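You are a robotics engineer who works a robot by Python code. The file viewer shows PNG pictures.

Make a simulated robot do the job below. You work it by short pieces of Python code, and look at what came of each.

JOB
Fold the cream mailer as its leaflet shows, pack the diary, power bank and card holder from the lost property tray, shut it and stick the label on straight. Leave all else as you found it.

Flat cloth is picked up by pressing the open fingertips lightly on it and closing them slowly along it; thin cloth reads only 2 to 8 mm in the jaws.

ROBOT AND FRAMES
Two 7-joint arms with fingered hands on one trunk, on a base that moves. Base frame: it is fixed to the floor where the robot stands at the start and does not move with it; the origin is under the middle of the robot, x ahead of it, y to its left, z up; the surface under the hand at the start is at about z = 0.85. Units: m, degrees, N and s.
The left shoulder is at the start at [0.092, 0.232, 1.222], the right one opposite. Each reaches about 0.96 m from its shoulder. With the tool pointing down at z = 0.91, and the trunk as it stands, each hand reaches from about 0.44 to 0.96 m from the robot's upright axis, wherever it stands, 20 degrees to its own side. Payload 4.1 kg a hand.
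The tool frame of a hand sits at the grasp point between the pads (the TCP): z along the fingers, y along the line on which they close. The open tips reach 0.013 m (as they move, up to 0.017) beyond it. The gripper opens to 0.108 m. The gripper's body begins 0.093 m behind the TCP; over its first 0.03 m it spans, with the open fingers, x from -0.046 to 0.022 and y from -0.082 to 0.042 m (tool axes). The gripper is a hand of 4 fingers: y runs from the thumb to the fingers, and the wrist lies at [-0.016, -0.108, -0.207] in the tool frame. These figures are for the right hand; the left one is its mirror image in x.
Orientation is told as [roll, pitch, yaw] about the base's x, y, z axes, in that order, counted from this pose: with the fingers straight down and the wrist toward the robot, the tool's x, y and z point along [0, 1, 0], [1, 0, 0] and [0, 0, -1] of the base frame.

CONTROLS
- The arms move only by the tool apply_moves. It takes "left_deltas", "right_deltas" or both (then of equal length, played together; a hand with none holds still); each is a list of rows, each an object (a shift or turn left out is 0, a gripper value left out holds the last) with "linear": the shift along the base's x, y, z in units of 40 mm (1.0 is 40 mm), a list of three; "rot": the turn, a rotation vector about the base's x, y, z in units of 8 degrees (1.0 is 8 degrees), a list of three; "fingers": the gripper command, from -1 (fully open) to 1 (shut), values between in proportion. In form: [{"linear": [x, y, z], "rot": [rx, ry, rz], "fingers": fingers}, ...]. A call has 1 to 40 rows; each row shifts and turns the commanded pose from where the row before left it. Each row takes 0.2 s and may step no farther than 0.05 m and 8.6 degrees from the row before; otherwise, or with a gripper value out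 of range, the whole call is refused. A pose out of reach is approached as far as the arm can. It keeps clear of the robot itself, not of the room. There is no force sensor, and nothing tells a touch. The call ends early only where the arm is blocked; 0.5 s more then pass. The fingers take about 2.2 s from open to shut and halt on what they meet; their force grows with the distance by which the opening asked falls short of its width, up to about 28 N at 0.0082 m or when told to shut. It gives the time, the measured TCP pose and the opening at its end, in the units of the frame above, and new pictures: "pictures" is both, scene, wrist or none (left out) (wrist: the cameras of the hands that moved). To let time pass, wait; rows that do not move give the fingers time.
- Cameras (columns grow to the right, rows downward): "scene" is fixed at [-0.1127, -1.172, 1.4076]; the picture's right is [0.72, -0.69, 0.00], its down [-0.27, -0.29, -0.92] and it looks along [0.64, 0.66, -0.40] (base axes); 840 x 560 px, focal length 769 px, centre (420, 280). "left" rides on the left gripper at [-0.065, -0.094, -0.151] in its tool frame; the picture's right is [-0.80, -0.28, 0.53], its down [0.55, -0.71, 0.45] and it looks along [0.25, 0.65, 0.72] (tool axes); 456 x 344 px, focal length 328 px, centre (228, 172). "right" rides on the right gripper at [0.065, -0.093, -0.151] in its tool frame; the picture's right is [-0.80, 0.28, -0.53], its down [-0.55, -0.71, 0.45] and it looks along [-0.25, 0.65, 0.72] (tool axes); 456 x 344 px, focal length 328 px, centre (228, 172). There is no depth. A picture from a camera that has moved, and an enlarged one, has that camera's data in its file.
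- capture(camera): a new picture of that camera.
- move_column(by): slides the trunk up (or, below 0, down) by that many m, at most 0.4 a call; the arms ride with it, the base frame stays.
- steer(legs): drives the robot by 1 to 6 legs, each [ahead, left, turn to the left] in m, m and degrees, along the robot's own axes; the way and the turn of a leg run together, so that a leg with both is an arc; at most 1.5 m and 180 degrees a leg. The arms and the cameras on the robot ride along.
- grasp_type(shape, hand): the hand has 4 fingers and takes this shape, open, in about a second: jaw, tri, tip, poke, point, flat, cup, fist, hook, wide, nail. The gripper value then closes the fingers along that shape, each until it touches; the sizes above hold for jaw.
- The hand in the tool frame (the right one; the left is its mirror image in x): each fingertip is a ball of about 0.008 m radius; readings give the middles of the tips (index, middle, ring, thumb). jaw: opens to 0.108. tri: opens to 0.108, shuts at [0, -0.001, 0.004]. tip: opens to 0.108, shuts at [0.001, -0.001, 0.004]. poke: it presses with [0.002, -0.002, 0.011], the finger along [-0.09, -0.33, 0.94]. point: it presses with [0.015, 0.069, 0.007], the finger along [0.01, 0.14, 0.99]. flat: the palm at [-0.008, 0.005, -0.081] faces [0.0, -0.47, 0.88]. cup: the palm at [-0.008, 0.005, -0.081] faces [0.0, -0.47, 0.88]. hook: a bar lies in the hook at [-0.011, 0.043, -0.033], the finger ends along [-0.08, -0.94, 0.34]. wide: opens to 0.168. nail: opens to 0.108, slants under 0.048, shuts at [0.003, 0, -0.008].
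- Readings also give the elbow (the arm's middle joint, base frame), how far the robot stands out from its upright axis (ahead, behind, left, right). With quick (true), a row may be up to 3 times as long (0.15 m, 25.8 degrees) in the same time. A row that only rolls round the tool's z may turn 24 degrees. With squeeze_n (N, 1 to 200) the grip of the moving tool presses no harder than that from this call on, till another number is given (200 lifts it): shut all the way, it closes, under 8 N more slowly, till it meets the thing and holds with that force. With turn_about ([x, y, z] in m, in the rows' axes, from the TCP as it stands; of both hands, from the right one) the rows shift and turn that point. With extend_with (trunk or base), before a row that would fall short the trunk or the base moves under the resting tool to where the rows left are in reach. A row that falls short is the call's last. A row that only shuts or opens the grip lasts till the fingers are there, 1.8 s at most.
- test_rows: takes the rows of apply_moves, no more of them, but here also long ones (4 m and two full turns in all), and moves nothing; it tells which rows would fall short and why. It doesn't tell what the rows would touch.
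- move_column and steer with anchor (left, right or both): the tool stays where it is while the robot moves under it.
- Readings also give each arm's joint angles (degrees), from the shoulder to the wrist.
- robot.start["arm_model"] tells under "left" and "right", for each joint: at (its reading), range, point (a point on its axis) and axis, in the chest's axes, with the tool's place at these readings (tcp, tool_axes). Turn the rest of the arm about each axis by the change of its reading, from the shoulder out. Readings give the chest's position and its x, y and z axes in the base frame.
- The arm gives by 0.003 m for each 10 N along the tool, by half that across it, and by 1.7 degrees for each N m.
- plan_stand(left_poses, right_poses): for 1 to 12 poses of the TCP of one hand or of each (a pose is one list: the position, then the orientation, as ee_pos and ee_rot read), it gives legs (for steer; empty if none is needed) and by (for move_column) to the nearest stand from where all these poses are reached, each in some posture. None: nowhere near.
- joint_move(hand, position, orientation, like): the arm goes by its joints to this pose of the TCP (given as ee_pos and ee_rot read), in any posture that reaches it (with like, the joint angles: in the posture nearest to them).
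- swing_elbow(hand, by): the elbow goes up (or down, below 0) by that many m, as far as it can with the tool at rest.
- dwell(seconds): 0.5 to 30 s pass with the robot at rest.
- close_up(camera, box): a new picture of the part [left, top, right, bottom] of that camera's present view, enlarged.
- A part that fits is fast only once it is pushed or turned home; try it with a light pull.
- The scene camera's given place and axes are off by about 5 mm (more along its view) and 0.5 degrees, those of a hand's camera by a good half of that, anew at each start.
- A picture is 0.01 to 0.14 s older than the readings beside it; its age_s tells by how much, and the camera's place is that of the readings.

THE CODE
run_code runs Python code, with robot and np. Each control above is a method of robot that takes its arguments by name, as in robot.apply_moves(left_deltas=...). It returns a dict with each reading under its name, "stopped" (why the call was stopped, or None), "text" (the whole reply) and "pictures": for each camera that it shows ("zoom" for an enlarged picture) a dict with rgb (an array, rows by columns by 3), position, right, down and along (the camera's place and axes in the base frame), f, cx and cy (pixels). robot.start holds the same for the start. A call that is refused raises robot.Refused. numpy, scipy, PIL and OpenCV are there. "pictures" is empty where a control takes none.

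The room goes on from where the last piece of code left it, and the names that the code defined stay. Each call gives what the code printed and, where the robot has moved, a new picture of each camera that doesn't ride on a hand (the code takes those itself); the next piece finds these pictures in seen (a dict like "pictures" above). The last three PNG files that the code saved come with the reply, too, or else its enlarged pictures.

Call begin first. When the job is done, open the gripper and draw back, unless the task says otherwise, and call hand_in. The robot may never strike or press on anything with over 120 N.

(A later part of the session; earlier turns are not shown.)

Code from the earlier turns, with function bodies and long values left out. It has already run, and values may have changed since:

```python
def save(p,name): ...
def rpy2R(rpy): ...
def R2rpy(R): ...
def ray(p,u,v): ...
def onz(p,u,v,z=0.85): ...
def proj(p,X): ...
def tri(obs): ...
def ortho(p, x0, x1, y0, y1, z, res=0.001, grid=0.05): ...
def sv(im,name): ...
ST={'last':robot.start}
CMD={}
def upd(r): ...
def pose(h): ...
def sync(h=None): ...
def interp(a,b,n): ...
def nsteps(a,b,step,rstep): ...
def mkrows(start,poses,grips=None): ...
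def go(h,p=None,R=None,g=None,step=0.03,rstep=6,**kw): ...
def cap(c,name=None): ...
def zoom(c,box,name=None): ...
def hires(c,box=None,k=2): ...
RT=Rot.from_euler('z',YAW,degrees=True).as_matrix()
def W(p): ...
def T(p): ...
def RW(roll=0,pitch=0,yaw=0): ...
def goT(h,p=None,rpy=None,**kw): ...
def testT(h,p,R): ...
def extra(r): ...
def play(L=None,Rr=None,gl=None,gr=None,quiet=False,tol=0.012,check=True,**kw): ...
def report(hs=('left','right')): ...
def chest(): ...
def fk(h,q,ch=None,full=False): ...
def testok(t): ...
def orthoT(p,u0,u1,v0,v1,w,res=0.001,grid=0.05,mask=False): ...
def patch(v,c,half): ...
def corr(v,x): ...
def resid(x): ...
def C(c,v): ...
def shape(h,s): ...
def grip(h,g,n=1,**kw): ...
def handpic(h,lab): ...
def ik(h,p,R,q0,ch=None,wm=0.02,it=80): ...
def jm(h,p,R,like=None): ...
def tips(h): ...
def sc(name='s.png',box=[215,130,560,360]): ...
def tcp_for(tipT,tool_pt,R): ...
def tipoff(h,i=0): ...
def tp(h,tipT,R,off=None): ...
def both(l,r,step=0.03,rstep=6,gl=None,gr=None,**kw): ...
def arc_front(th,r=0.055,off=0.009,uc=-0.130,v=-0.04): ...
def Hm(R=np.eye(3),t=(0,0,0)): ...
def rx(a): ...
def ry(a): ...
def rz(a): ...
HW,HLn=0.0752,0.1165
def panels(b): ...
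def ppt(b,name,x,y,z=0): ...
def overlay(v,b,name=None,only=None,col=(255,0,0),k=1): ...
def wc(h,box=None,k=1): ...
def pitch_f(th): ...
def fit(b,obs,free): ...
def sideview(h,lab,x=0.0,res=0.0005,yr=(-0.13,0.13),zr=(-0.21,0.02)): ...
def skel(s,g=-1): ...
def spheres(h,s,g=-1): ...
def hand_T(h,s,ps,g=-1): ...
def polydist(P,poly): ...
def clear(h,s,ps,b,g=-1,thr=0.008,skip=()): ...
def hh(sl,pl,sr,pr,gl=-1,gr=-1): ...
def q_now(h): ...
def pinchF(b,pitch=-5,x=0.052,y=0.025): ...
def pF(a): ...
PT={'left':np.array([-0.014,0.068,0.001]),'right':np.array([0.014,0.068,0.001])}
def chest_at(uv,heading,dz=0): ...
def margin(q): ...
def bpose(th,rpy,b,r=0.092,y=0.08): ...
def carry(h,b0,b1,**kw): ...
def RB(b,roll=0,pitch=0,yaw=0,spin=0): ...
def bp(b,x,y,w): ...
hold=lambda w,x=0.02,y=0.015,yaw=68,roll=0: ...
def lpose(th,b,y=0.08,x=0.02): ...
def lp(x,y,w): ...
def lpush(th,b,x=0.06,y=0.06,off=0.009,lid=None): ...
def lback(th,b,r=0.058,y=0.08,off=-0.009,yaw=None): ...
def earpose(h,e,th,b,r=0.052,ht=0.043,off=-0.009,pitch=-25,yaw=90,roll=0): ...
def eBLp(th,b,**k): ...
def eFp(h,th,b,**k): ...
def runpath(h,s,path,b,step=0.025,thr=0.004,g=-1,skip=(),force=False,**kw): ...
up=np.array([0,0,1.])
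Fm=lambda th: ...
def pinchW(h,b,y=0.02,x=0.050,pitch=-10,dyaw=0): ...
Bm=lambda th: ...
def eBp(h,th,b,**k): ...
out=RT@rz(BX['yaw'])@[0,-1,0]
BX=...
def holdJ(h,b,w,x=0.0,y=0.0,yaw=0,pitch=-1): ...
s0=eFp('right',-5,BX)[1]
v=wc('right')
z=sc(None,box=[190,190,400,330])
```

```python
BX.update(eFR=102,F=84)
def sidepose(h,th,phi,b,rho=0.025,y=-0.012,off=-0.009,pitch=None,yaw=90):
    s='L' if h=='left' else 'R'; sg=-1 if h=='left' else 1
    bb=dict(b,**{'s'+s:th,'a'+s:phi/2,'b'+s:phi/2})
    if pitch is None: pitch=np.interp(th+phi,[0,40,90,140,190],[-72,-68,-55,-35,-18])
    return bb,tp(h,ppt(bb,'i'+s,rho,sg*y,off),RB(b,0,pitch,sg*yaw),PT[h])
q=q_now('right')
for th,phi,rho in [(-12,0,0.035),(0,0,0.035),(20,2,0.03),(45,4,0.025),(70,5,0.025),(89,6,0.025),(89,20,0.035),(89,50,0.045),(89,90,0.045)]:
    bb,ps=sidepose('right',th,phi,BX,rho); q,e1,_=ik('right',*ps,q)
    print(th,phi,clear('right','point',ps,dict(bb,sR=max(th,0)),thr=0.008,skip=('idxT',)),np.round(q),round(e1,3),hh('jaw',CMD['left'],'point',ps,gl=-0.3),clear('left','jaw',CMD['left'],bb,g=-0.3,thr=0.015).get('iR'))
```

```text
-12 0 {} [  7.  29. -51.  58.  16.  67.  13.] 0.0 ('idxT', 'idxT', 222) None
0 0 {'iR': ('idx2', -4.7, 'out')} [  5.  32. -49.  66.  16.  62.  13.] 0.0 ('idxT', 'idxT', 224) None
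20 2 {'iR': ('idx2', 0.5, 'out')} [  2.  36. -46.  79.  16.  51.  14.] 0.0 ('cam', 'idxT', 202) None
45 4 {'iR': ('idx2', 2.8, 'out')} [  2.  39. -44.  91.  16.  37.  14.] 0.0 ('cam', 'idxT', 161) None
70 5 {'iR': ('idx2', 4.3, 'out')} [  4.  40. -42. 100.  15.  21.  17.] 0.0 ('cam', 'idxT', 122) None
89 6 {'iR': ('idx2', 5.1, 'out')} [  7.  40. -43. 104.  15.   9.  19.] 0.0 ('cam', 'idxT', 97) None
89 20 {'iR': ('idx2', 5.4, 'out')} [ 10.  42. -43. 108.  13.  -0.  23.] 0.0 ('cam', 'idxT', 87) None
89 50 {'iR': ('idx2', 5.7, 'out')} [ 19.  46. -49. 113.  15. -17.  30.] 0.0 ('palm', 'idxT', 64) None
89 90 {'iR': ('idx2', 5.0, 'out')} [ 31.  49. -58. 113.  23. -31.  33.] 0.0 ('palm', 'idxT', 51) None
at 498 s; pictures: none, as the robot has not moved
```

```python
out=RT@rz(BX['yaw'])@[0,-1,0]
s0=sidepose('right',0,0,BX,0.035)[1]
runpath('right','point',[(s0[0]+0.075*out+0.07*up,s0[1]),(s0[0]+0.075*out-0.03*up,s0[1]),(s0[0]-0.025*up,s0[1])],BX)
go('right',*s0,step=0.008,quiet=True)
ths=np.arange(4,61,4)
play(Rr=[sidepose('right',th,np.interp(th,[0,60],[0,5]),BX,np.interp(th,[0,45],[0.035,0.022]))[1] for th in ths])
z=sc(None,box=[150,150,420,340]); overlay(z,dict(BX,sR=60,aR=2.5,bR=2.5),'s0.png')
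play(Rr=[sidepose('right',th,6,BX,0.022)[1] for th in np.arange(63,91,3)])
z=sc(None,box=[150,150,420,340]); overlay(z,dict(BX,sR=90,aR=3,bR=3),'s1.png')
v=wc('left'); overlay(v,dict(BX,sR=90,aR=3,bR=3),'l.png',k=2)
```

```text
right T [-0.2071 -0.146  -0.0973] rpyT [ -0.  -71.9  47. ] w 0.0002 err mm [-1.4 -1.  -1.4] deg [-0.1  0.1  0.2] J [6.0, 28.6, -49.5, 58.3, 14.3, 66.6, 13.8]
right T [-0.1756 -0.1105  0.0278] rpyT [  0.2 -61.4  46.5] w 0.0002 err mm [-1.7  0.7 -1. ] deg [-0.   0.1 -0.1] J [1.5, 38.3, -40.9, 96.5, 10.7, 27.1, 19.1]
right T [-0.1453 -0.0811  0.0515] rpyT [  0.3 -52.4  46.7] w 0.0002 err mm [-0.3 -0.6 -0.4] deg [-0.   0.3  0.2] J [7.0, 39.3, -42.3, 103.2, 9.8, 9.2, 23.4]
at 509 s; pictures: scene, s0.png, s1.png, l.png
```

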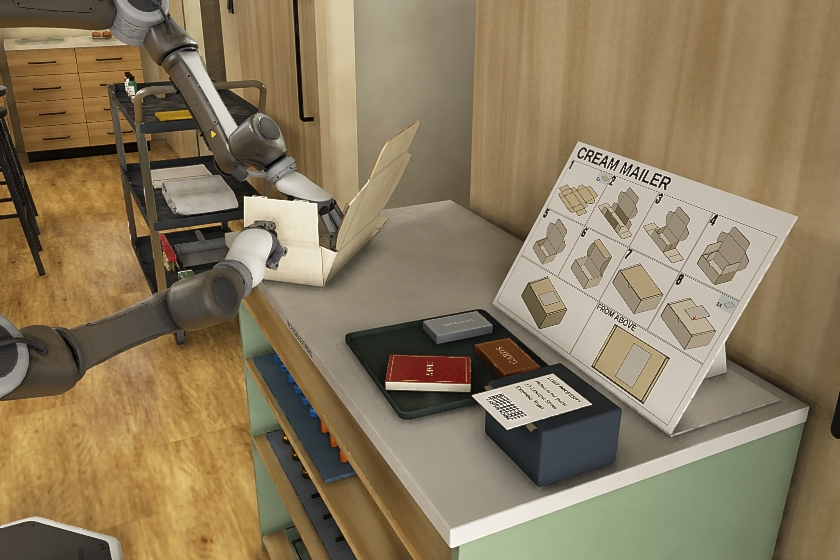

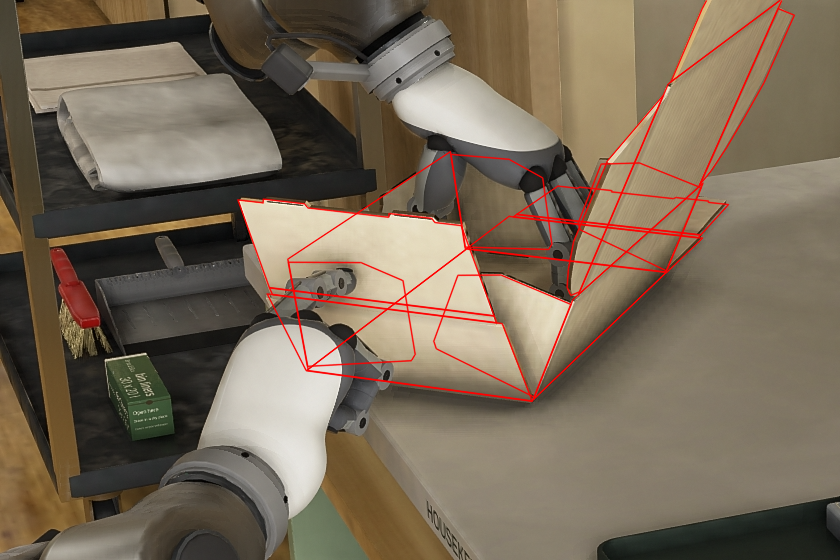

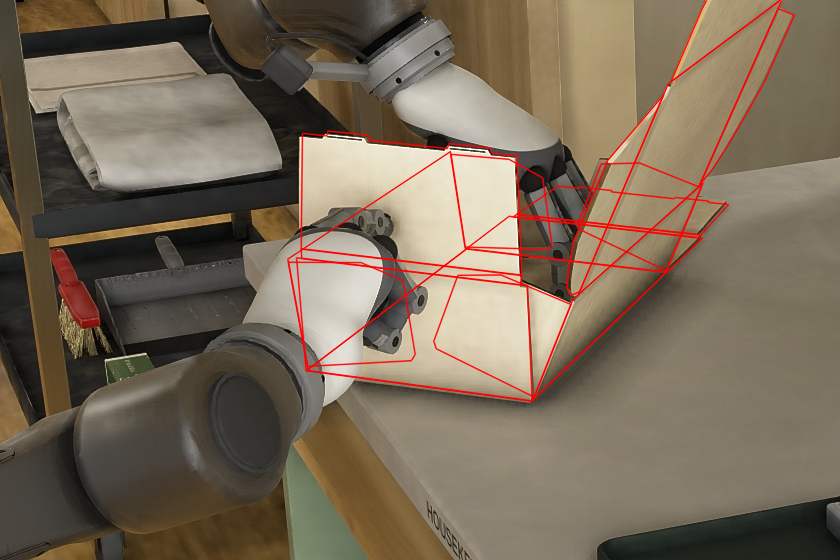

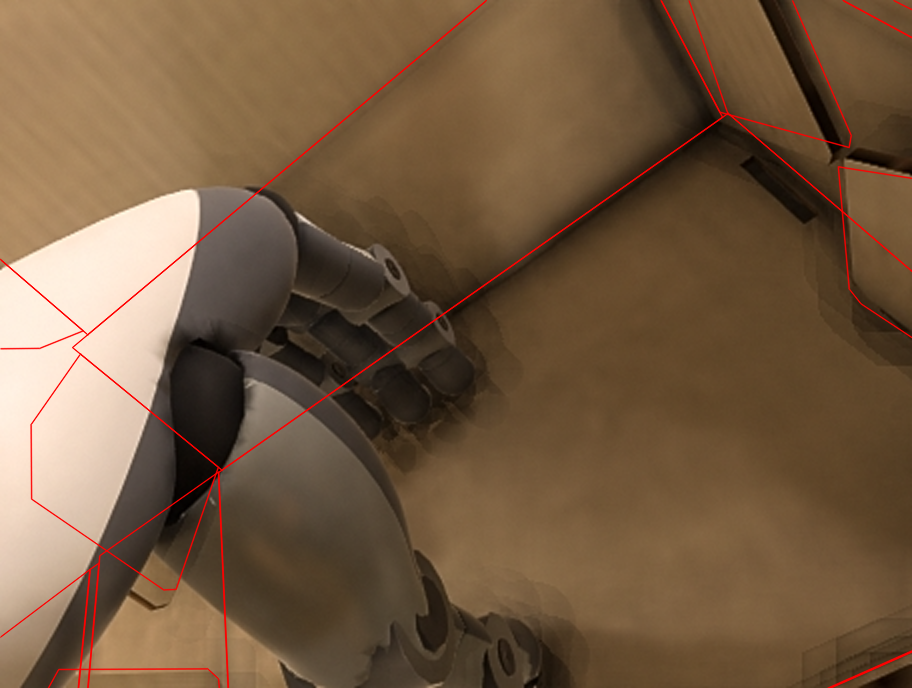

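```python
def rho_f(phi): return np.interp(phi,[6,50,90],[0.022,0.045,0.048])
play(Rr=[sidepose('right',90,phi,BX,rho_f(phi))[1] for phi in np.arange(10,51,4)])
z=sc(None,box=[190,160,400,300]); overlay(z,dict(BX,sR=90,aR=25,bR=25),'s0.png',only=['sR','aR','iR','B','eBR','F'])
play(Rr=[sidepose('right',90,phi,BX,rho_f(phi))[1] for phi in np.arange(54,79,4)])
z=sc(None,box=[190,160,400,300]); overlay(z,dict(BX,sR=90,aR=39,bR=39),'s1.png',only=['sR','aR','iR','B','eBR','F'])
v=wc('right'); overlay(v,dict(BX,sR=90,aR=39,bR=39),'r.png',k=2,only=['sR','aR','iR','B','eBR','F'])
print(ST['last']['right_fingertips'][0])
```

```text
right T [-0.129  -0.0651  0.0804] rpyT [  0.1 -35.3  47. ] w 0.1036 err mm [ 0.  -1.6  0.8] deg [ 0.3 -0.1  0.3] J [19.6, 46.7, -50.0, 113.0, 13.7, -16.8, 32.0]
right T [-0.1212 -0.0551  0.0733] rpyT [ -0.1 -26.   47.1] w 0.1036 err mm [0.2 0.2 1.9] deg [ 0.3 -0.4  0.3] J [28.1, 48.4, -56.3, 113.6, 19.6, -26.9, 33.7]
[0.0153, 0.0692, -0.0013]
at 514 s; pictures: scene, s0.png, s1.png, r.png
```

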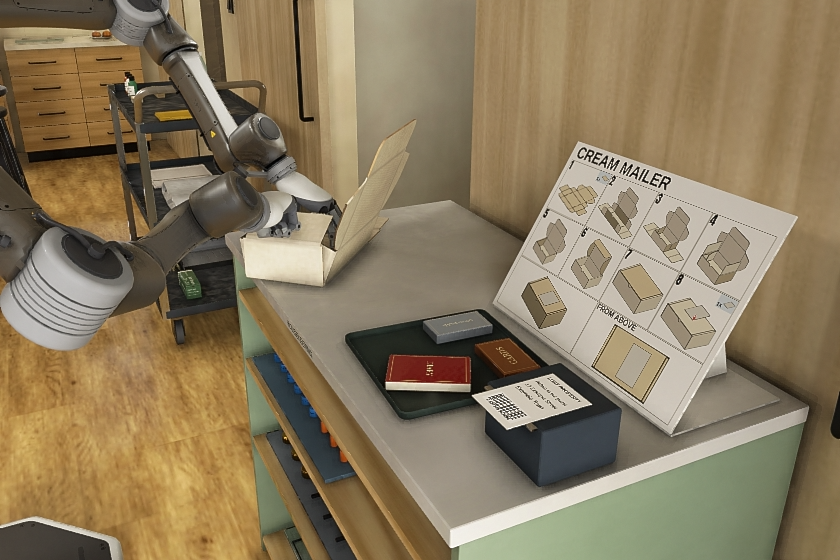

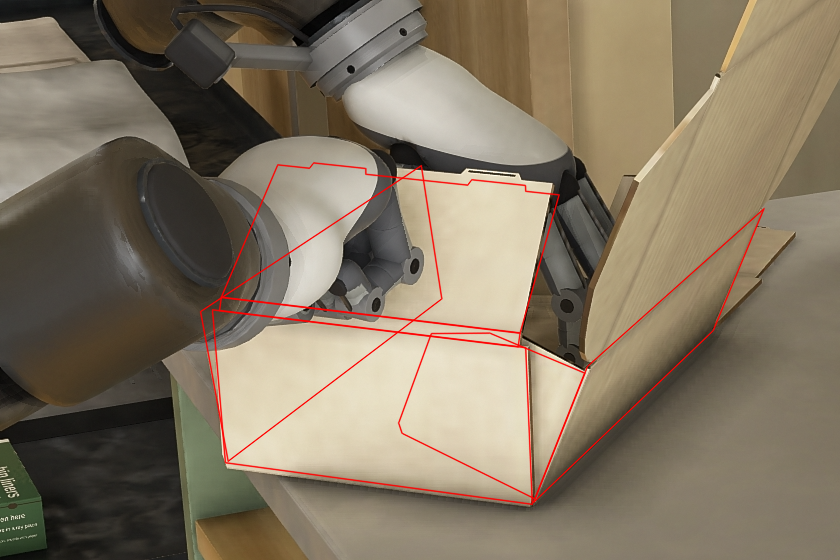

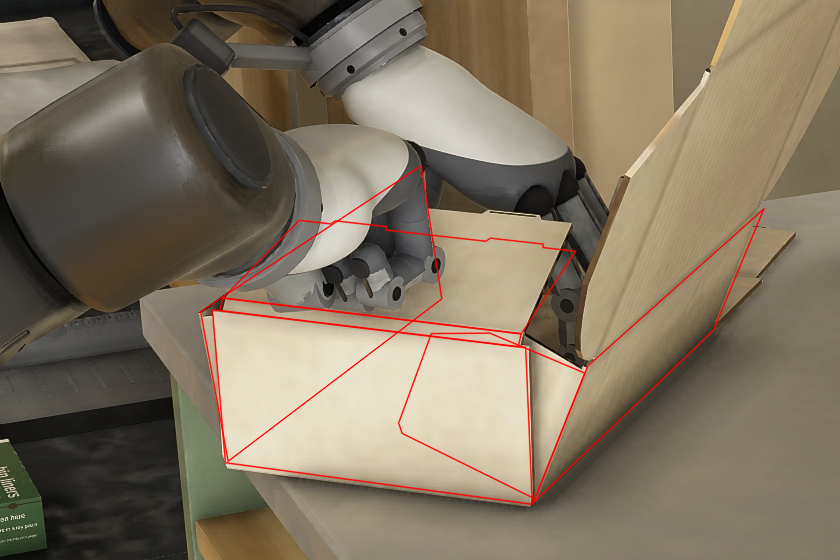

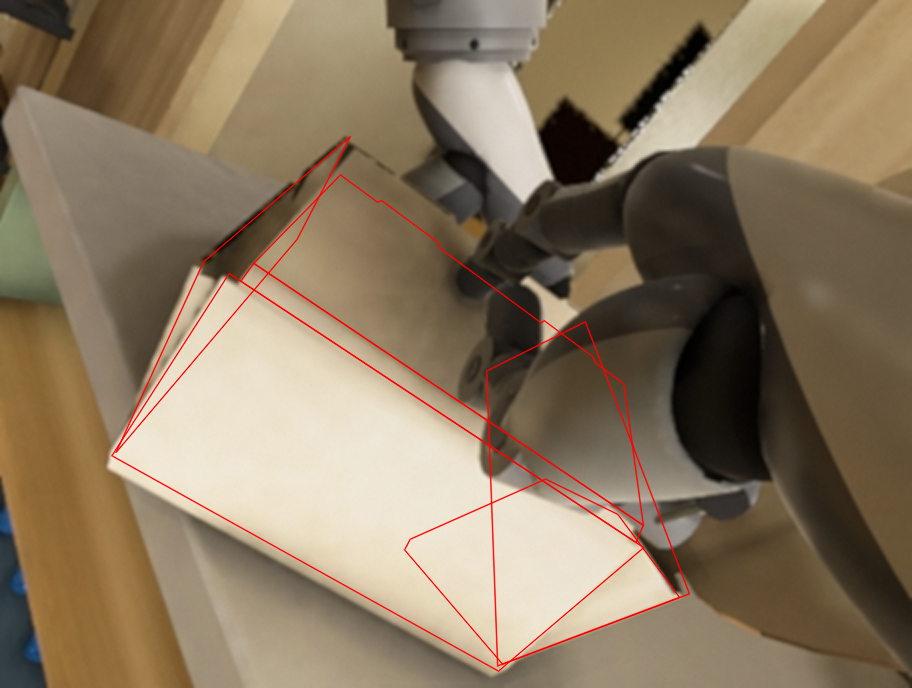

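```python
play(Rr=[sidepose('right',90,phi,BX,rho_f(phi))[1] for phi in (74,70,66)])
robot.dwell(seconds=3)
Bs=dict(BX,sR=90,aR=10,bR=45)
go('left',*holdJ('left',BX,0.022,y=0.01),step=0.003)
z=sc(None,box=[190,160,400,300]); overlay(z,Bs,'s0.png',only=['sR','aR','iR','B','eBR','F','base'])
def lidhook(B,lid,b,x=0.04,y=0.045,off=-0.009,pitch=-15):
    bb=dict(b,B=B,lid=lid,tuck=0); return bb,tp('left',ppt(bb,'tuck',x,y,off),RB(b,0,pitch,0),[0,0.0425,0.004])
q=q_now('left')
for B,l,pt in [(68,-1,-5),(80,3,-10),(88,4,-15)]:
    bb,ps=lidhook(B,l,Bs,pitch=pt,x=0.045); q,e1,_=ik('left',*ps,q); print(B,clear('left','jaw',ps,bb,g=-0.3,thr=0.01),np.round(q),round(e1,3),hh('jaw',ps,'point',CMD['right']))
```

```text
right T [-0.1232 -0.0583  0.0755] rpyT [  0.1 -29.6  47.1] w 0.1036 err mm [ 0.8 -0.  -0.4] deg [0.1 0.  0.4] J [24.8, 47.7, -53.8, 113.5, 16.9, -23.3, 33.2]
left T [-0.0265  0.0472  0.0228] rpyT [  0.   -1.  -43.2] w 0.0698 err mm [ 0.2 -1.   0.8] deg [-0. -0.  0.] J [85.6, 31.6, -124.1, 82.9, 19.7, -12.7, 95.2]
68 {'tuck': ('idx1', -9.2, 'in')} [ 102.   21. -129.   44.  -12.   27.  144.] 0.0 ('thbT', 'idx2', 184)
80 {'tuck': ('idx1', -5.5, 'out')} [ 109.   34. -132.   77.   11.    6.  120.] 0.0 ('thbT', 'idx2', 170)
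88 {'tuck': ('idx1', -3.9, 'out')} [  99.   46. -112.   95.   37.  -14.   78.] 0.0 ('thbT', 'idx2', 165)
at 520 s; pictures: scene, s0.png
```

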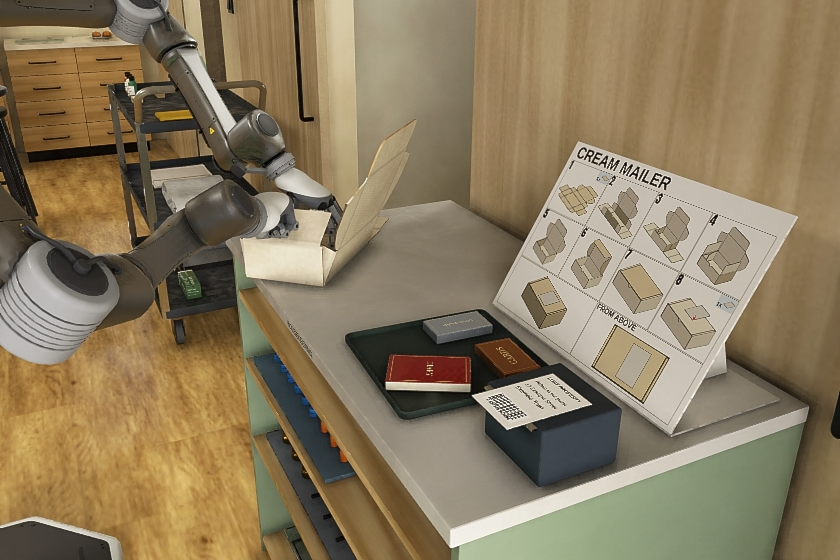

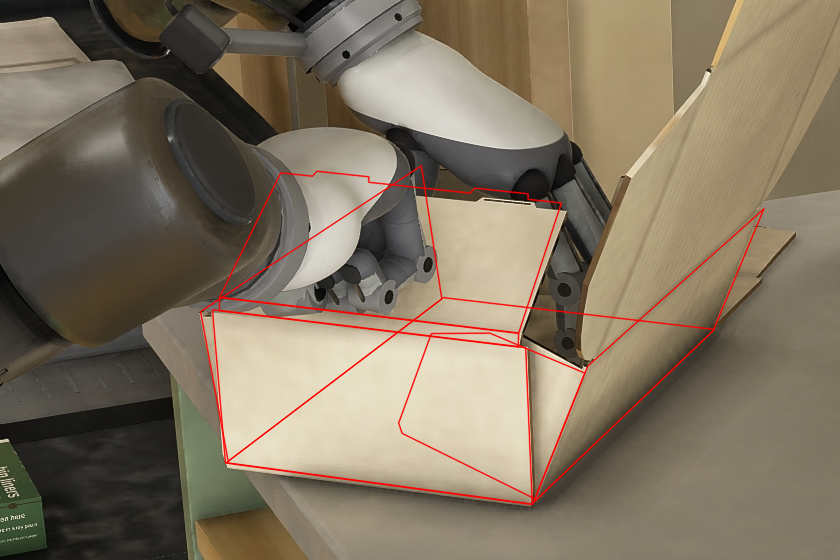

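```python
Bs=dict(BX,sR=90,aR=12,bR=47,B=69.5)
fwd=RT@rz(BX['yaw'])@[1,0,0]
h0=lidhook(69.5,-1,Bs,x=0.045,off=-0.034,pitch=-5)[1]
path=[holdJ('left',BX,0.13,y=0.035),holdJ('left',BX,0.31,x=0.03,y=0.045,pitch=-5),(h0[0]+0.055*up,h0[1]),h0]
runpath('left','jaw',path,Bs,g=-0.3,thr=0.003)
z=sc(None,box=[150,60,510,320]); overlay(z,Bs,'s0.png',only=['sR','aR','iR','B','lid','tuck'])
play(L=[lidhook(B,np.interp(B,[70,84],[-1,3]),Bs,x=0.045,off=np.interp(B,[70,76],[-0.025,-0.015]),pitch=np.interp(B,[70,88],[-5,-12]))[1] for B in np.arange(70,83,1.5)])
z=sc(None,box=[150,60,510,320]); overlay(z,dict(Bs,B=82,lid=3),'s1.png',only=['sR','aR','iR','B','lid','tuck'])
```

```text
left T [ 0.1137 -0.0358  0.2364] rpyT [ -0.1  -5.  -43.1] w 0.0698 err mm [ 0.1 -0.1 -0. ] deg [-0.1  0.1  0.1] J [103.5, 16.5, -139.2, 43.3, 7.3, 26.2, 134.3]
left T [0.052  0.0219 0.2611] rpyT [  0.1  -9.4 -43.2] w 0.0697 err mm [-0.9  0.4  0.9] deg [0.3 0.1 0.1] J [108.0, 35.2, -129.4, 74.1, -9.2, 8.8, 137.9]
at 527 s; pictures: scene, s0.png, s1.png
```

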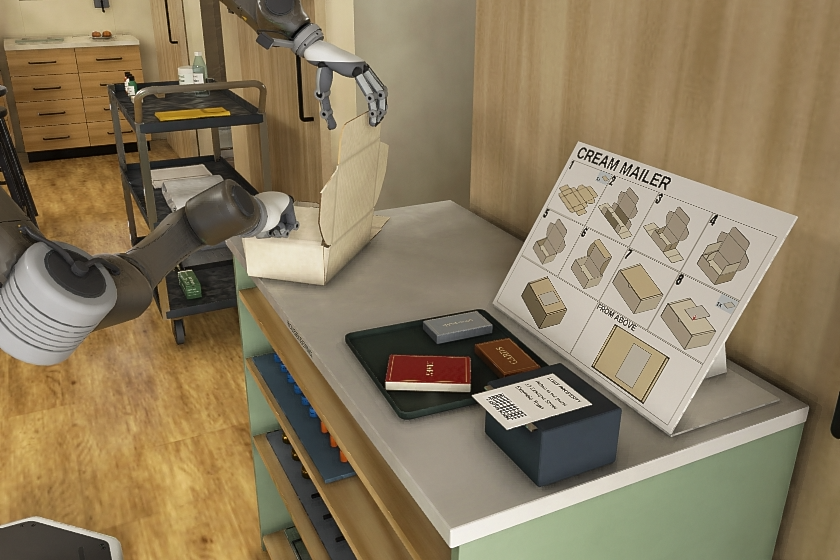

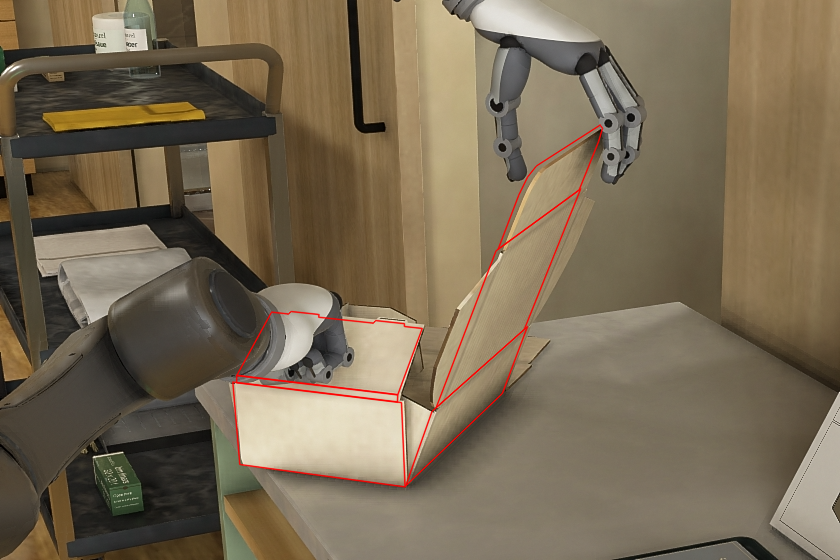

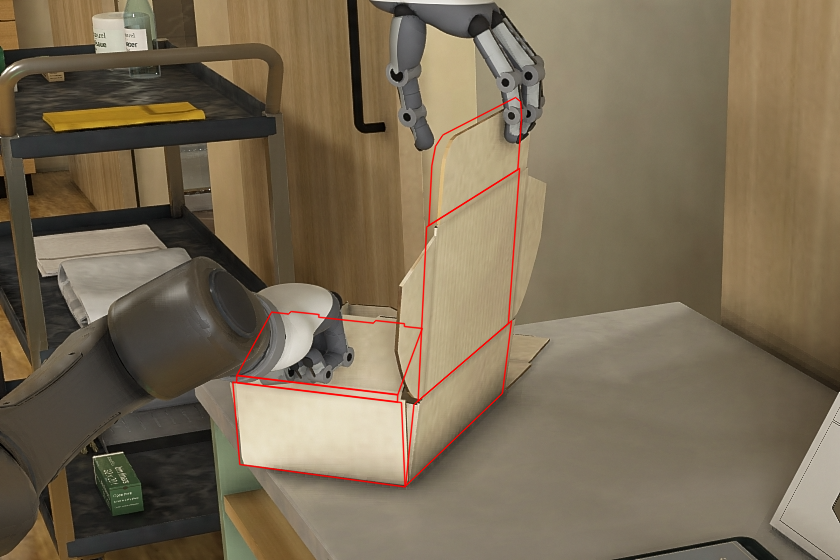

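```python
play(L=[lidhook(B,3.5,Bs,x=0.045,off=-0.015,pitch=np.interp(B,[70,88],[-5,-12]))[1] for B in np.arange(83,87.1,1)])
z=sc(None,box=[190,140,430,300]); overlay(z,dict(Bs,B=86,lid=3),'s0.png',only=['sR','aR','iR','B','lid'])
play(Rr=[sidepose('right',90,phi,BX,rho_f(phi))[1] for phi in np.arange(70,103,4)])
z=sc(None,box=[190,140,430,300]); overlay(z,dict(Bs,B=86,lid=3,aR=50,bR=50),'s1.png',only=['sR','aR','iR','B','lid'])
v=wc('right'); overlay(v,dict(BX,sR=90,aR=50,bR=50,B=86),'r.png',k=2,only=['sR','aR','iR','B','F'])
print(ST['last']['right_fingertips'][0])
```

```text
left T [0.0332 0.0396 0.2617] rpyT [  0.3 -11.3 -43.1] w 0.0701 err mm [-0.6  0.1 -0.2] deg [0.4 0.  0.2] J [108.1, 39.9, -128.5, 81.6, -11.4, 3.8, 137.2]
right T [-0.1188 -0.0537  0.0593] rpyT [  0.1 -18.   46.8] w 0.0 err mm [ 0.9 -0.1  0.3] deg [0.1 0.1 0.1] J [32.8, 47.8, -59.3, 113.3, 25.6, -35.1, 32.3]
[0.015, 0.0675, -0.0004]
at 531 s; pictures: scene, s0.png, s1.png, r.png
```

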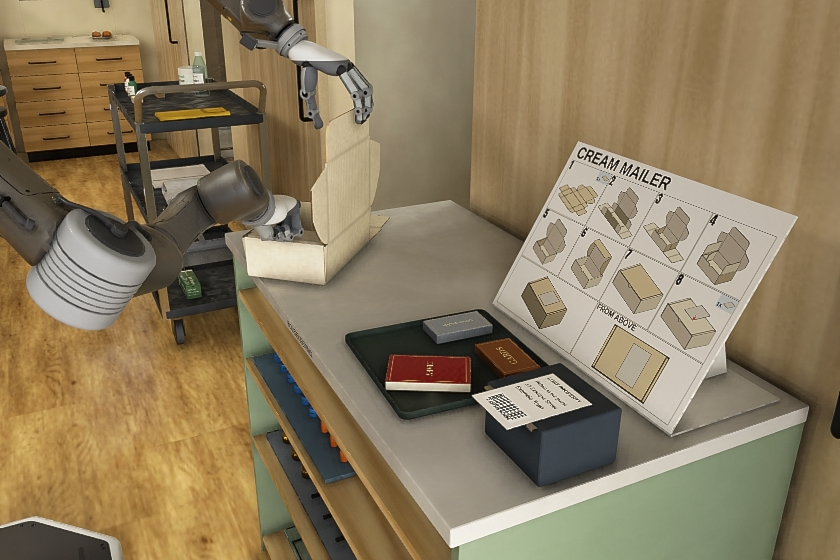

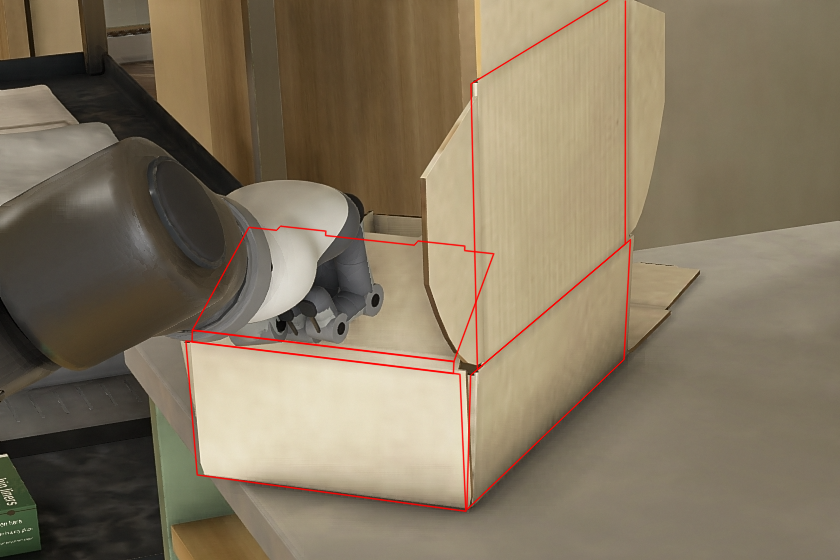

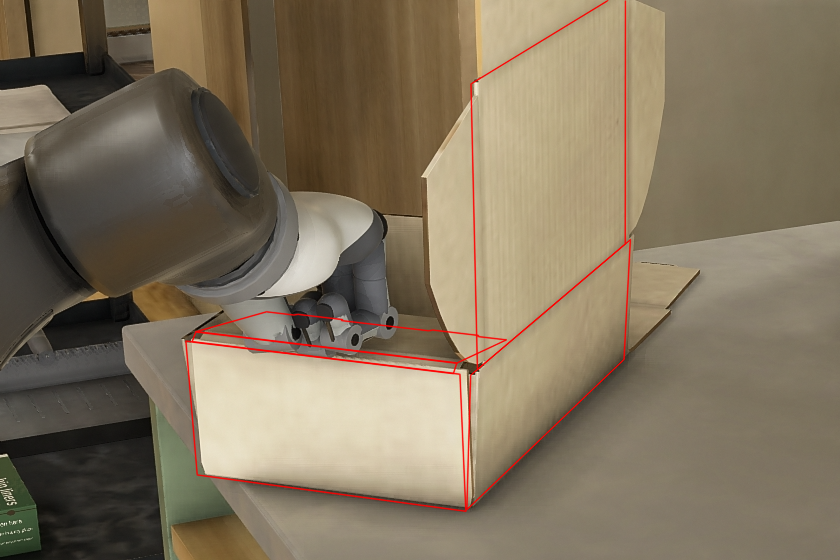

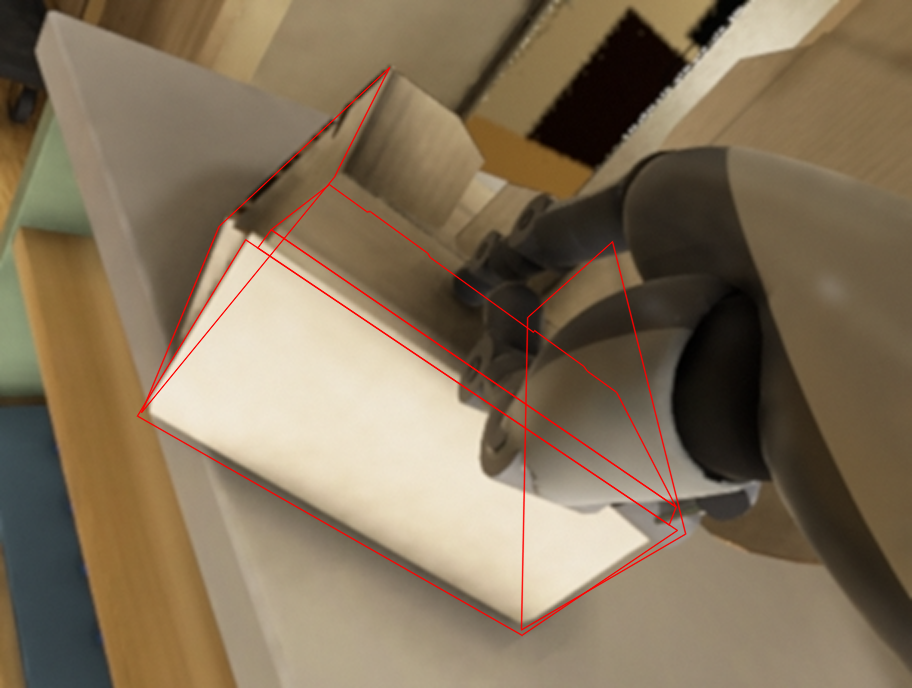

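```python
robot.dwell(seconds=8)
play(Rr=[sidepose('right',90,phi,BX,rho_f(phi))[1] for phi in np.arange(96,60,-6)]+[sidepose('right',th,phi,BX,0.045)[1] for th,phi in [(86,58),(80,52),(73,48),(66,44),(60,40)]])
go('right',CMD['right'][0]+0.05*out+0.02*up)
shape('right','jaw'); grip('right',0.08,3); print(ST['last']['right_fingertips'])
z=sc(None,box=[190,140,430,300]); overlay(z,dict(Bs,B=86,lid=3,sR=68,aR=25,bR=25),'s1.png',only=['sR','aR','iR','B','lid'])
v=wc('right'); overlay(v,dict(BX,sR=68,aR=25,bR=25,B=86),'r.png',k=2,only=['sR','aR','iR','B','F'])
v2=wc('left'); overlay(v2,dict(BX,sR=68,aR=25,bR=25,B=86),'l.png',k=2,only=['sR','aR','iR','B','F'])
```

```text
right T [-0.1665 -0.1048  0.0661] rpyT [ -0.1 -51.   47. ] w 0.0 err mm [ 1.9  0.7 -0.1] deg [-0.  -0.   0.2] J [3.9, 44.1, -41.0, 108.9, 11.3, 7.6, 23.1]
right T [-0.203  -0.1418  0.0851] rpyT [ -0.1 -51.   47. ] w 0.0 err mm [-0.3  0.1 -1.1] deg [-0.  -0.   0.2] J [-1.9, 50.1, -37.7, 114.9, 11.4, 9.2, 24.5]
[[0.0077, 0.0325, 0.0042], [-0.0106, 0.0333, 0.0038], [-0.0263, 0.0324, -0.0003], [-0.0033, -0.034, 0.004]]
at 546 s; pictures: scene, s1.png, r.png, l.png
```

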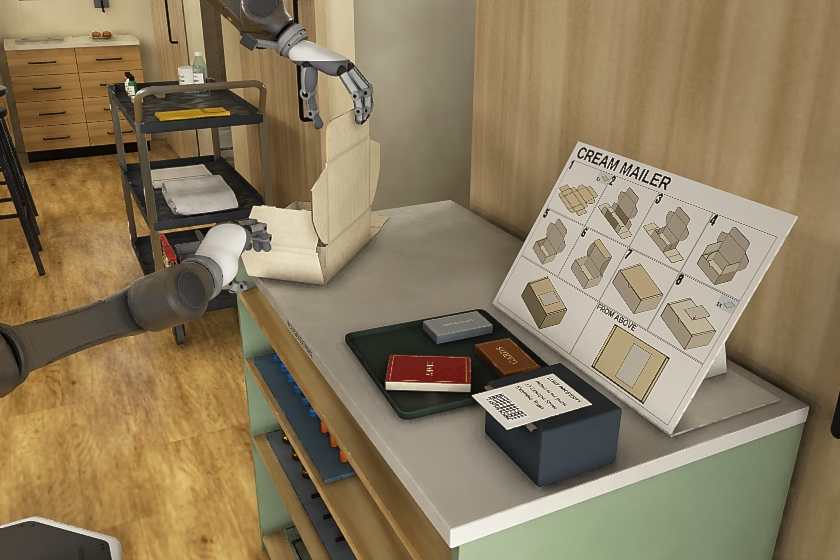

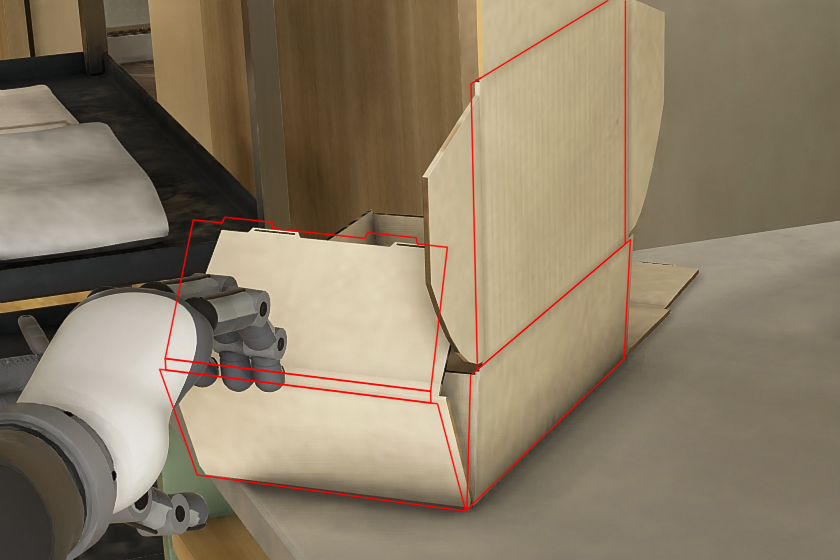

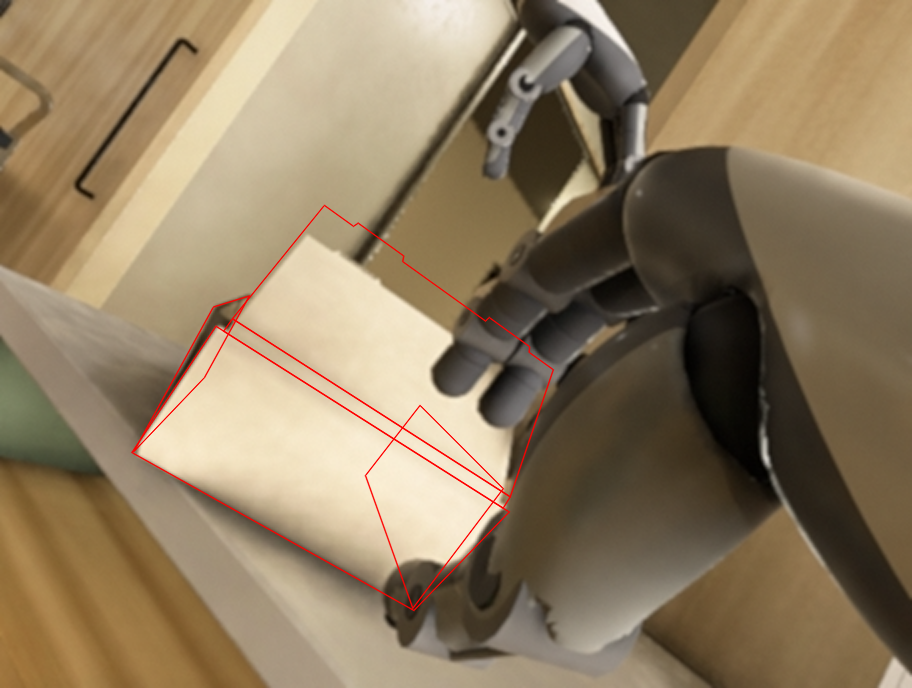

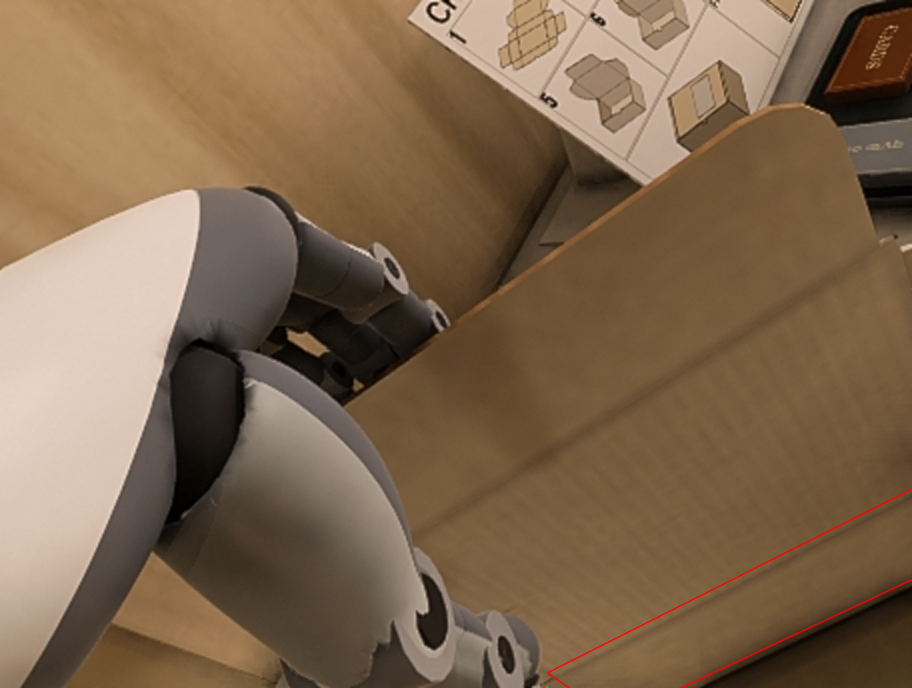

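```python
Bs=fit(dict(Bs,B=86,lid=3,sR=72,aR=25,bR=40),[(z,'iR',(0.071,-0.069),(219,231)),(z,'sR',(0.074,0.0755),(446,397)),(z,'sR',(0,0.0755),(469,507)),(z,'lid',(0.1455,-0.106),(477,83)),(z,'iL',(0.071,-0.069),(700,267)),(v,'iR',(0.071,-0.069),(306/2,235/2)),(v,'sR',(0.074,-0.0755),(222/2,328/2)),(v,'sR',(0,-0.0755),(137/2,450/2)),(v,'F',(0.072,0.1145),(216/2,306/2))],['u','v','yaw','F','sR','bR','B'])
def secpt(b,h,s,w,x=0.0):
    sg=1 if h=='left' else -1
    return bp(b,x,sg*(HLn-s),w)
def inner_pt(th,phi,rho,off=0.009):
    t=np.radians(th);a=np.radians(th+phi/2);p=np.radians(th+phi)
    d=lambda q: np.array([-np.cos(q),np.sin(q)])
    return np.array([0,0.0025])+0.074*d(t)+0.006*d(a)+rho*d(p)+off*np.array([-np.sin(p),-np.cos(p)])
def jawpose(h,b,f,t,xc=-0.008):
    # f,t: (s,w) of finger-tip and thumb-tip centres
    f=np.array(f);t=np.array(t);d=np.linalg.norm(f-t);pitch=-np.degrees(np.arctan2(f[1]-t[1],f[0]-t[0]));m=(f+t)/2
    g=float(np.clip(1-2*(d-0.0162)/0.1077,-1,1))
    return tp(h,secpt(b,h,m[0],m[1],xc),RB(b,0,pitch,-90 if h=='left' else 90),[0,0,0.0035]),g
def rollplan(phi):
    rho=np.interp(phi,[90,130,180],[0.047,0.045,0.042]); f=inner_pt(90,phi,rho)
    wt=np.interp(phi,[90,110,135,160,180],[0.055,0.052,0.047,0.040,0.036])
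    return f,np.array([-0.0092,wt])
def preplan(th,phi):
    f=inner_pt(th,phi,0.047); f0,t0=rollplan(90); return f,f+(t0-f0)
q=q_now('right')
for th,phi in [(66,58),(73,65),(82,72),(90,80),(90,90),(90,110),(90,135),(90,160),(90,178)]:
    f,t=preplan(th,phi) if phi<90 else rollplan(phi)
    ps,g=jawpose('right',Bs,f,t); q,e1,_=ik('right',*ps,q)
    print(th,phi,f,t,round(g,2),clear('right','jaw',ps,dict(Bs,sR=th,aR=phi/2,bR=phi/2,eFR=92,eBR=92),g=g,thr=0.006,skip=('idxT','midT','rngT','thbT')),np.round(q),hh('jaw',CMD['left'],'jaw',ps,gr=g)[2])
```

```text
{'u': -0.0294, 'v': 0.0463, 'yaw': -42.8718, 'F': 84.1089, 'sR': 68.8668, 'bR': 42.8562, 'B': 85.9684} res 7.1
66 58 [-0.0108  0.1201] [-0.0712  0.0853] 0.01 {'iR': ('mid2', 1.3, 'out')} [ 24.  51. -53. 119.  16. -25.  36.] 172
73 65 [0.0089 0.1172] [-0.0516  0.0824] 0.01 {'iR': ('mid2', 2.6, 'out')} [ 27.  49. -55. 116.  15. -25.  37.] 156
82 72 [0.0308 0.1098] [-0.0296  0.075 ] 0.01 {'iR': ('mid2', 3.9, 'out')} [ 29.  46. -56. 113.  15. -25.  38.] 141
90 80 [0.0486 0.0981] [-0.0119  0.0634] 0.01 {'iR': ('idx2', 4.5, 'out')} [ 30.  44. -57. 109.  15. -24.  37.] 134
90 90 [0.0512 0.0897] [-0.0092  0.055 ] 0.01 {'sR': ('thb2', 4.1, 'out'), 'iR': ('idx2', 4.4, 'out')} [ 29.  43. -57. 108.  14. -24.  36.] 138
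90 110 [0.0512 0.0727] [-0.0092  0.052 ] 0.12 {'sR': ('thb2', 3.3, 'out'), 'iR': ('idx2', 4.2, 'out')} [ 38.  44. -63. 109.  24. -34.  36.] 143
90 135 [0.0435 0.0536] [-0.0092  0.047 ] 0.31 {'sR': ('thb2', 2.7, 'out'), 'iR': ('idx2', 4.0, 'out')} [ 45.  44. -67. 108.  36. -45.  33.] 144
90 160 [0.0291 0.04  ] [-0.0092  0.04  ] 0.59 {'sR': ('thb2', 2.9, 'out'), 'iR': ('idx2', 3.8, 'out')} [ 48.  42. -68. 107.  42. -51.  31.] 150
90 178 [0.0165 0.0348] [-0.0092  0.0364] 0.82 {'sR': ('thb2', 3.1, 'out'), 'iR': ('idx2', 3.7, 'out')} [ 49.  42. -68. 106.  45. -55.  29.] 155
at 546 s; pictures: none, as the robot has not moved
```

```python
def rollrows(h,b,phis):
    P=[];G=[];prev=CMD[h]
    for phi in phis:
        ps,g=jawpose(h,b,*rollplan(phi)); P+=interp(prev,ps,3);G+=[g]*3;prev=ps
    return P,G
ps,g=jawpose('right',Bs,*preplan(62,55))
Bq=dict(Bs,sR=70,aR=25,bR=42)
grip('right',g,2)
runpath('right','jaw',[(ps[0]+0.04*out+0.01*up,ps[1]),ps],Bq,g=g,thr=0.002)
play(Rr=[jawpose('right',Bs,*preplan(th,phi))[0] for th,phi in zip(np.linspace(64,90,12),np.linspace(58,82,12))]+[jawpose('right',Bs,*rollplan(90))[0]]*2)
z=sc(None,box=[190,140,430,300]); overlay(z,dict(Bs,sR=90,aR=45,bR=45),'s0.png',only=['sR','aR','iR','B','lid'])
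P,G=rollrows('right',Bs,[103,113,122,130,137])
play(Rr=P,gr=G)
print(ST['last']['right_fingertips'])
z=sc(None,box=[190,140,430,300]); overlay(z,dict(Bs,sR=90,aR=68,bR=68),'s1.png',only=['sR','aR','iR','B','lid'])
v=wc('right'); overlay(v,dict(Bs,sR=90,aR=68,bR=68),'r.png',k=2,only=['sR','aR','iR','B','F'])
```

```text
right T [-0.1509 -0.0719  0.1054] rpyT [  0.3 -29.7  47. ] w 0.0533 err mm [ 0.   0.9 -0.1] deg [0.  0.3 0. ] J [21.9, 51.7, -51.1, 121.2, 17.6, -26.3, 33.6]
right T [-0.1023 -0.0185  0.0755] rpyT [  0.1 -29.7  46.8] w 0.0533 err mm [-0.9  1.   0.1] deg [-0.1  0.2 -0.3] J [27.7, 41.3, -54.0, 109.5, 17.5, -26.2, 31.4]
right T [-0.103  -0.0206  0.0539] rpyT [ 0.  -6.5 47.2] w 0.0341 err mm [0.5 1.1 1.1] deg [ 0.1 -0.1  0.1] J [45.9, 43.8, -67.1, 109.0, 35.8, -46.2, 33.5]
[[0.0076, 0.0262, 0.0029], [-0.0096, 0.0288, 0.0041], [-0.0271, 0.0241, 0.0002], [-0.001, -0.0209, 0.0026]]
at 555 s; pictures: scene, s0.png, s1.png, r.png
```

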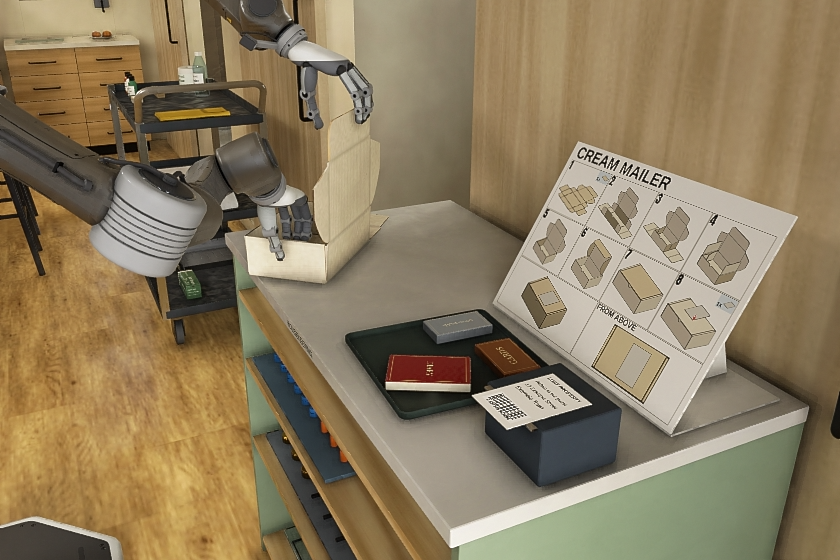

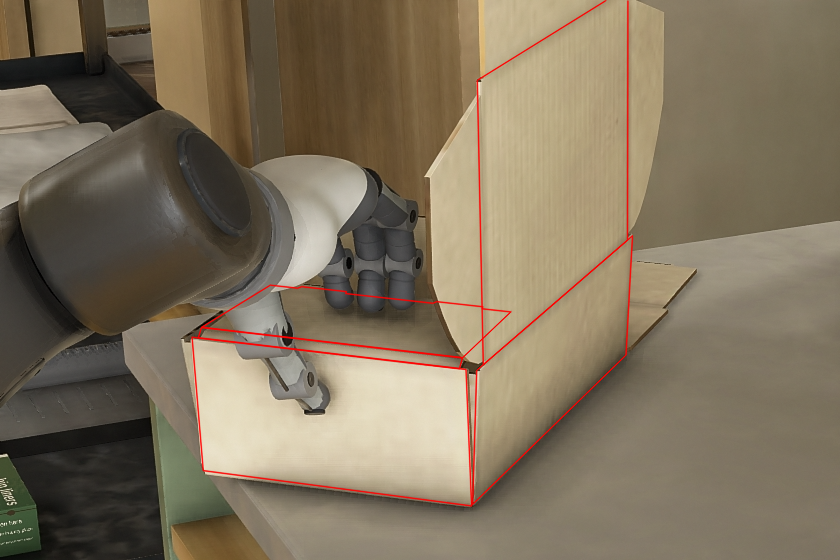

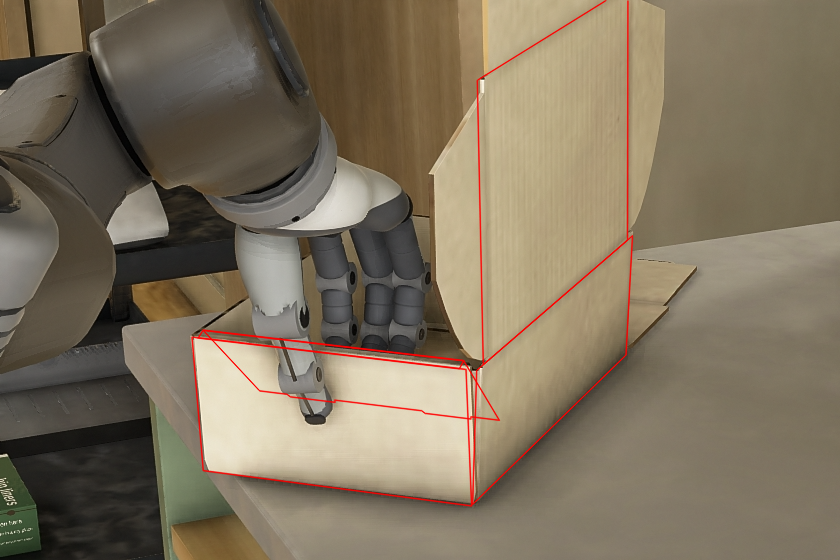

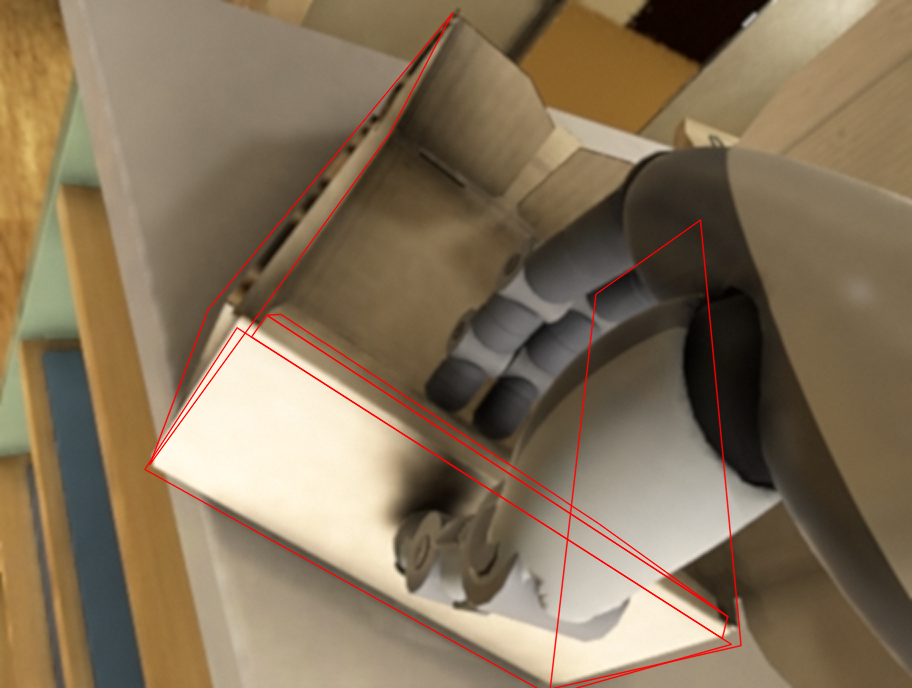

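```python
P,G=rollrows('right',Bs,[144,150,156,162,168,173,178])
play(Rr=P,gr=G,squeeze_n=15)
print(ST['last']['right_fingertips'])
z=sc(None,box=[190,140,430,300]); overlay(z,dict(Bs,sR=90,aR=90,bR=88),'s0.png',only=['sR','aR','B','lid'])
grip('right',1,3)
print(ST['last']['right_fingertips'],ST['last']['right_width']); report()
z=sc(None,box=[190,140,430,300]); overlay(z,dict(Bs,sR=90,aR=90,bR=88),'s1.png',only=['sR','aR','B','lid'])
v=wc('right'); overlay(v,dict(Bs,sR=90,aR=90,bR=88),'r.png',k=2,only=['sR','aR','B','F'])
```

```text
right T [-0.11   -0.0279  0.0472] rpyT [-0.   2.9 47.2] w 0.0228 err mm [1.9 3.  8.1] deg [ 0.4 -0.4  0.1] J [51.1, 42.9, -70.2, 107.6, 44.4, -53.7, 32.2]
[[0.0077, 0.0186, 0.0036], [-0.0086, 0.0192, 0.0028], [-0.0269, 0.0181, 0.0005], [0.0001, -0.0132, 0.0022]]
[[0.0093, 0.0185, 0.0039], [-0.0082, 0.0178, 0.0018], [-0.0269, 0.0181, 0.0005], [0.0001, -0.0132, 0.0022]] 0.0238
left T [0.032  0.0396 0.2632] rpyT [ -0.2 -11.8 -42.9] w 0.0701 err mm [-1.7  0.1  1.3] deg [-0.3 -0.   0.3] J [107.7, 40.3, -127.8, 81.7, -11.5, 3.7, 136.9]
right T [-0.11   -0.0284  0.0469] rpyT [-0.   3.  47.1] w 0.0238 err mm [1.9 2.5 7.8] deg [ 0.4 -0.3 -0. ] J [51.1, 42.9, -70.2, 107.5, 44.3, -53.8, 32.3]
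at 560 s; pictures: scene, s0.png, s1.png, r.png
```

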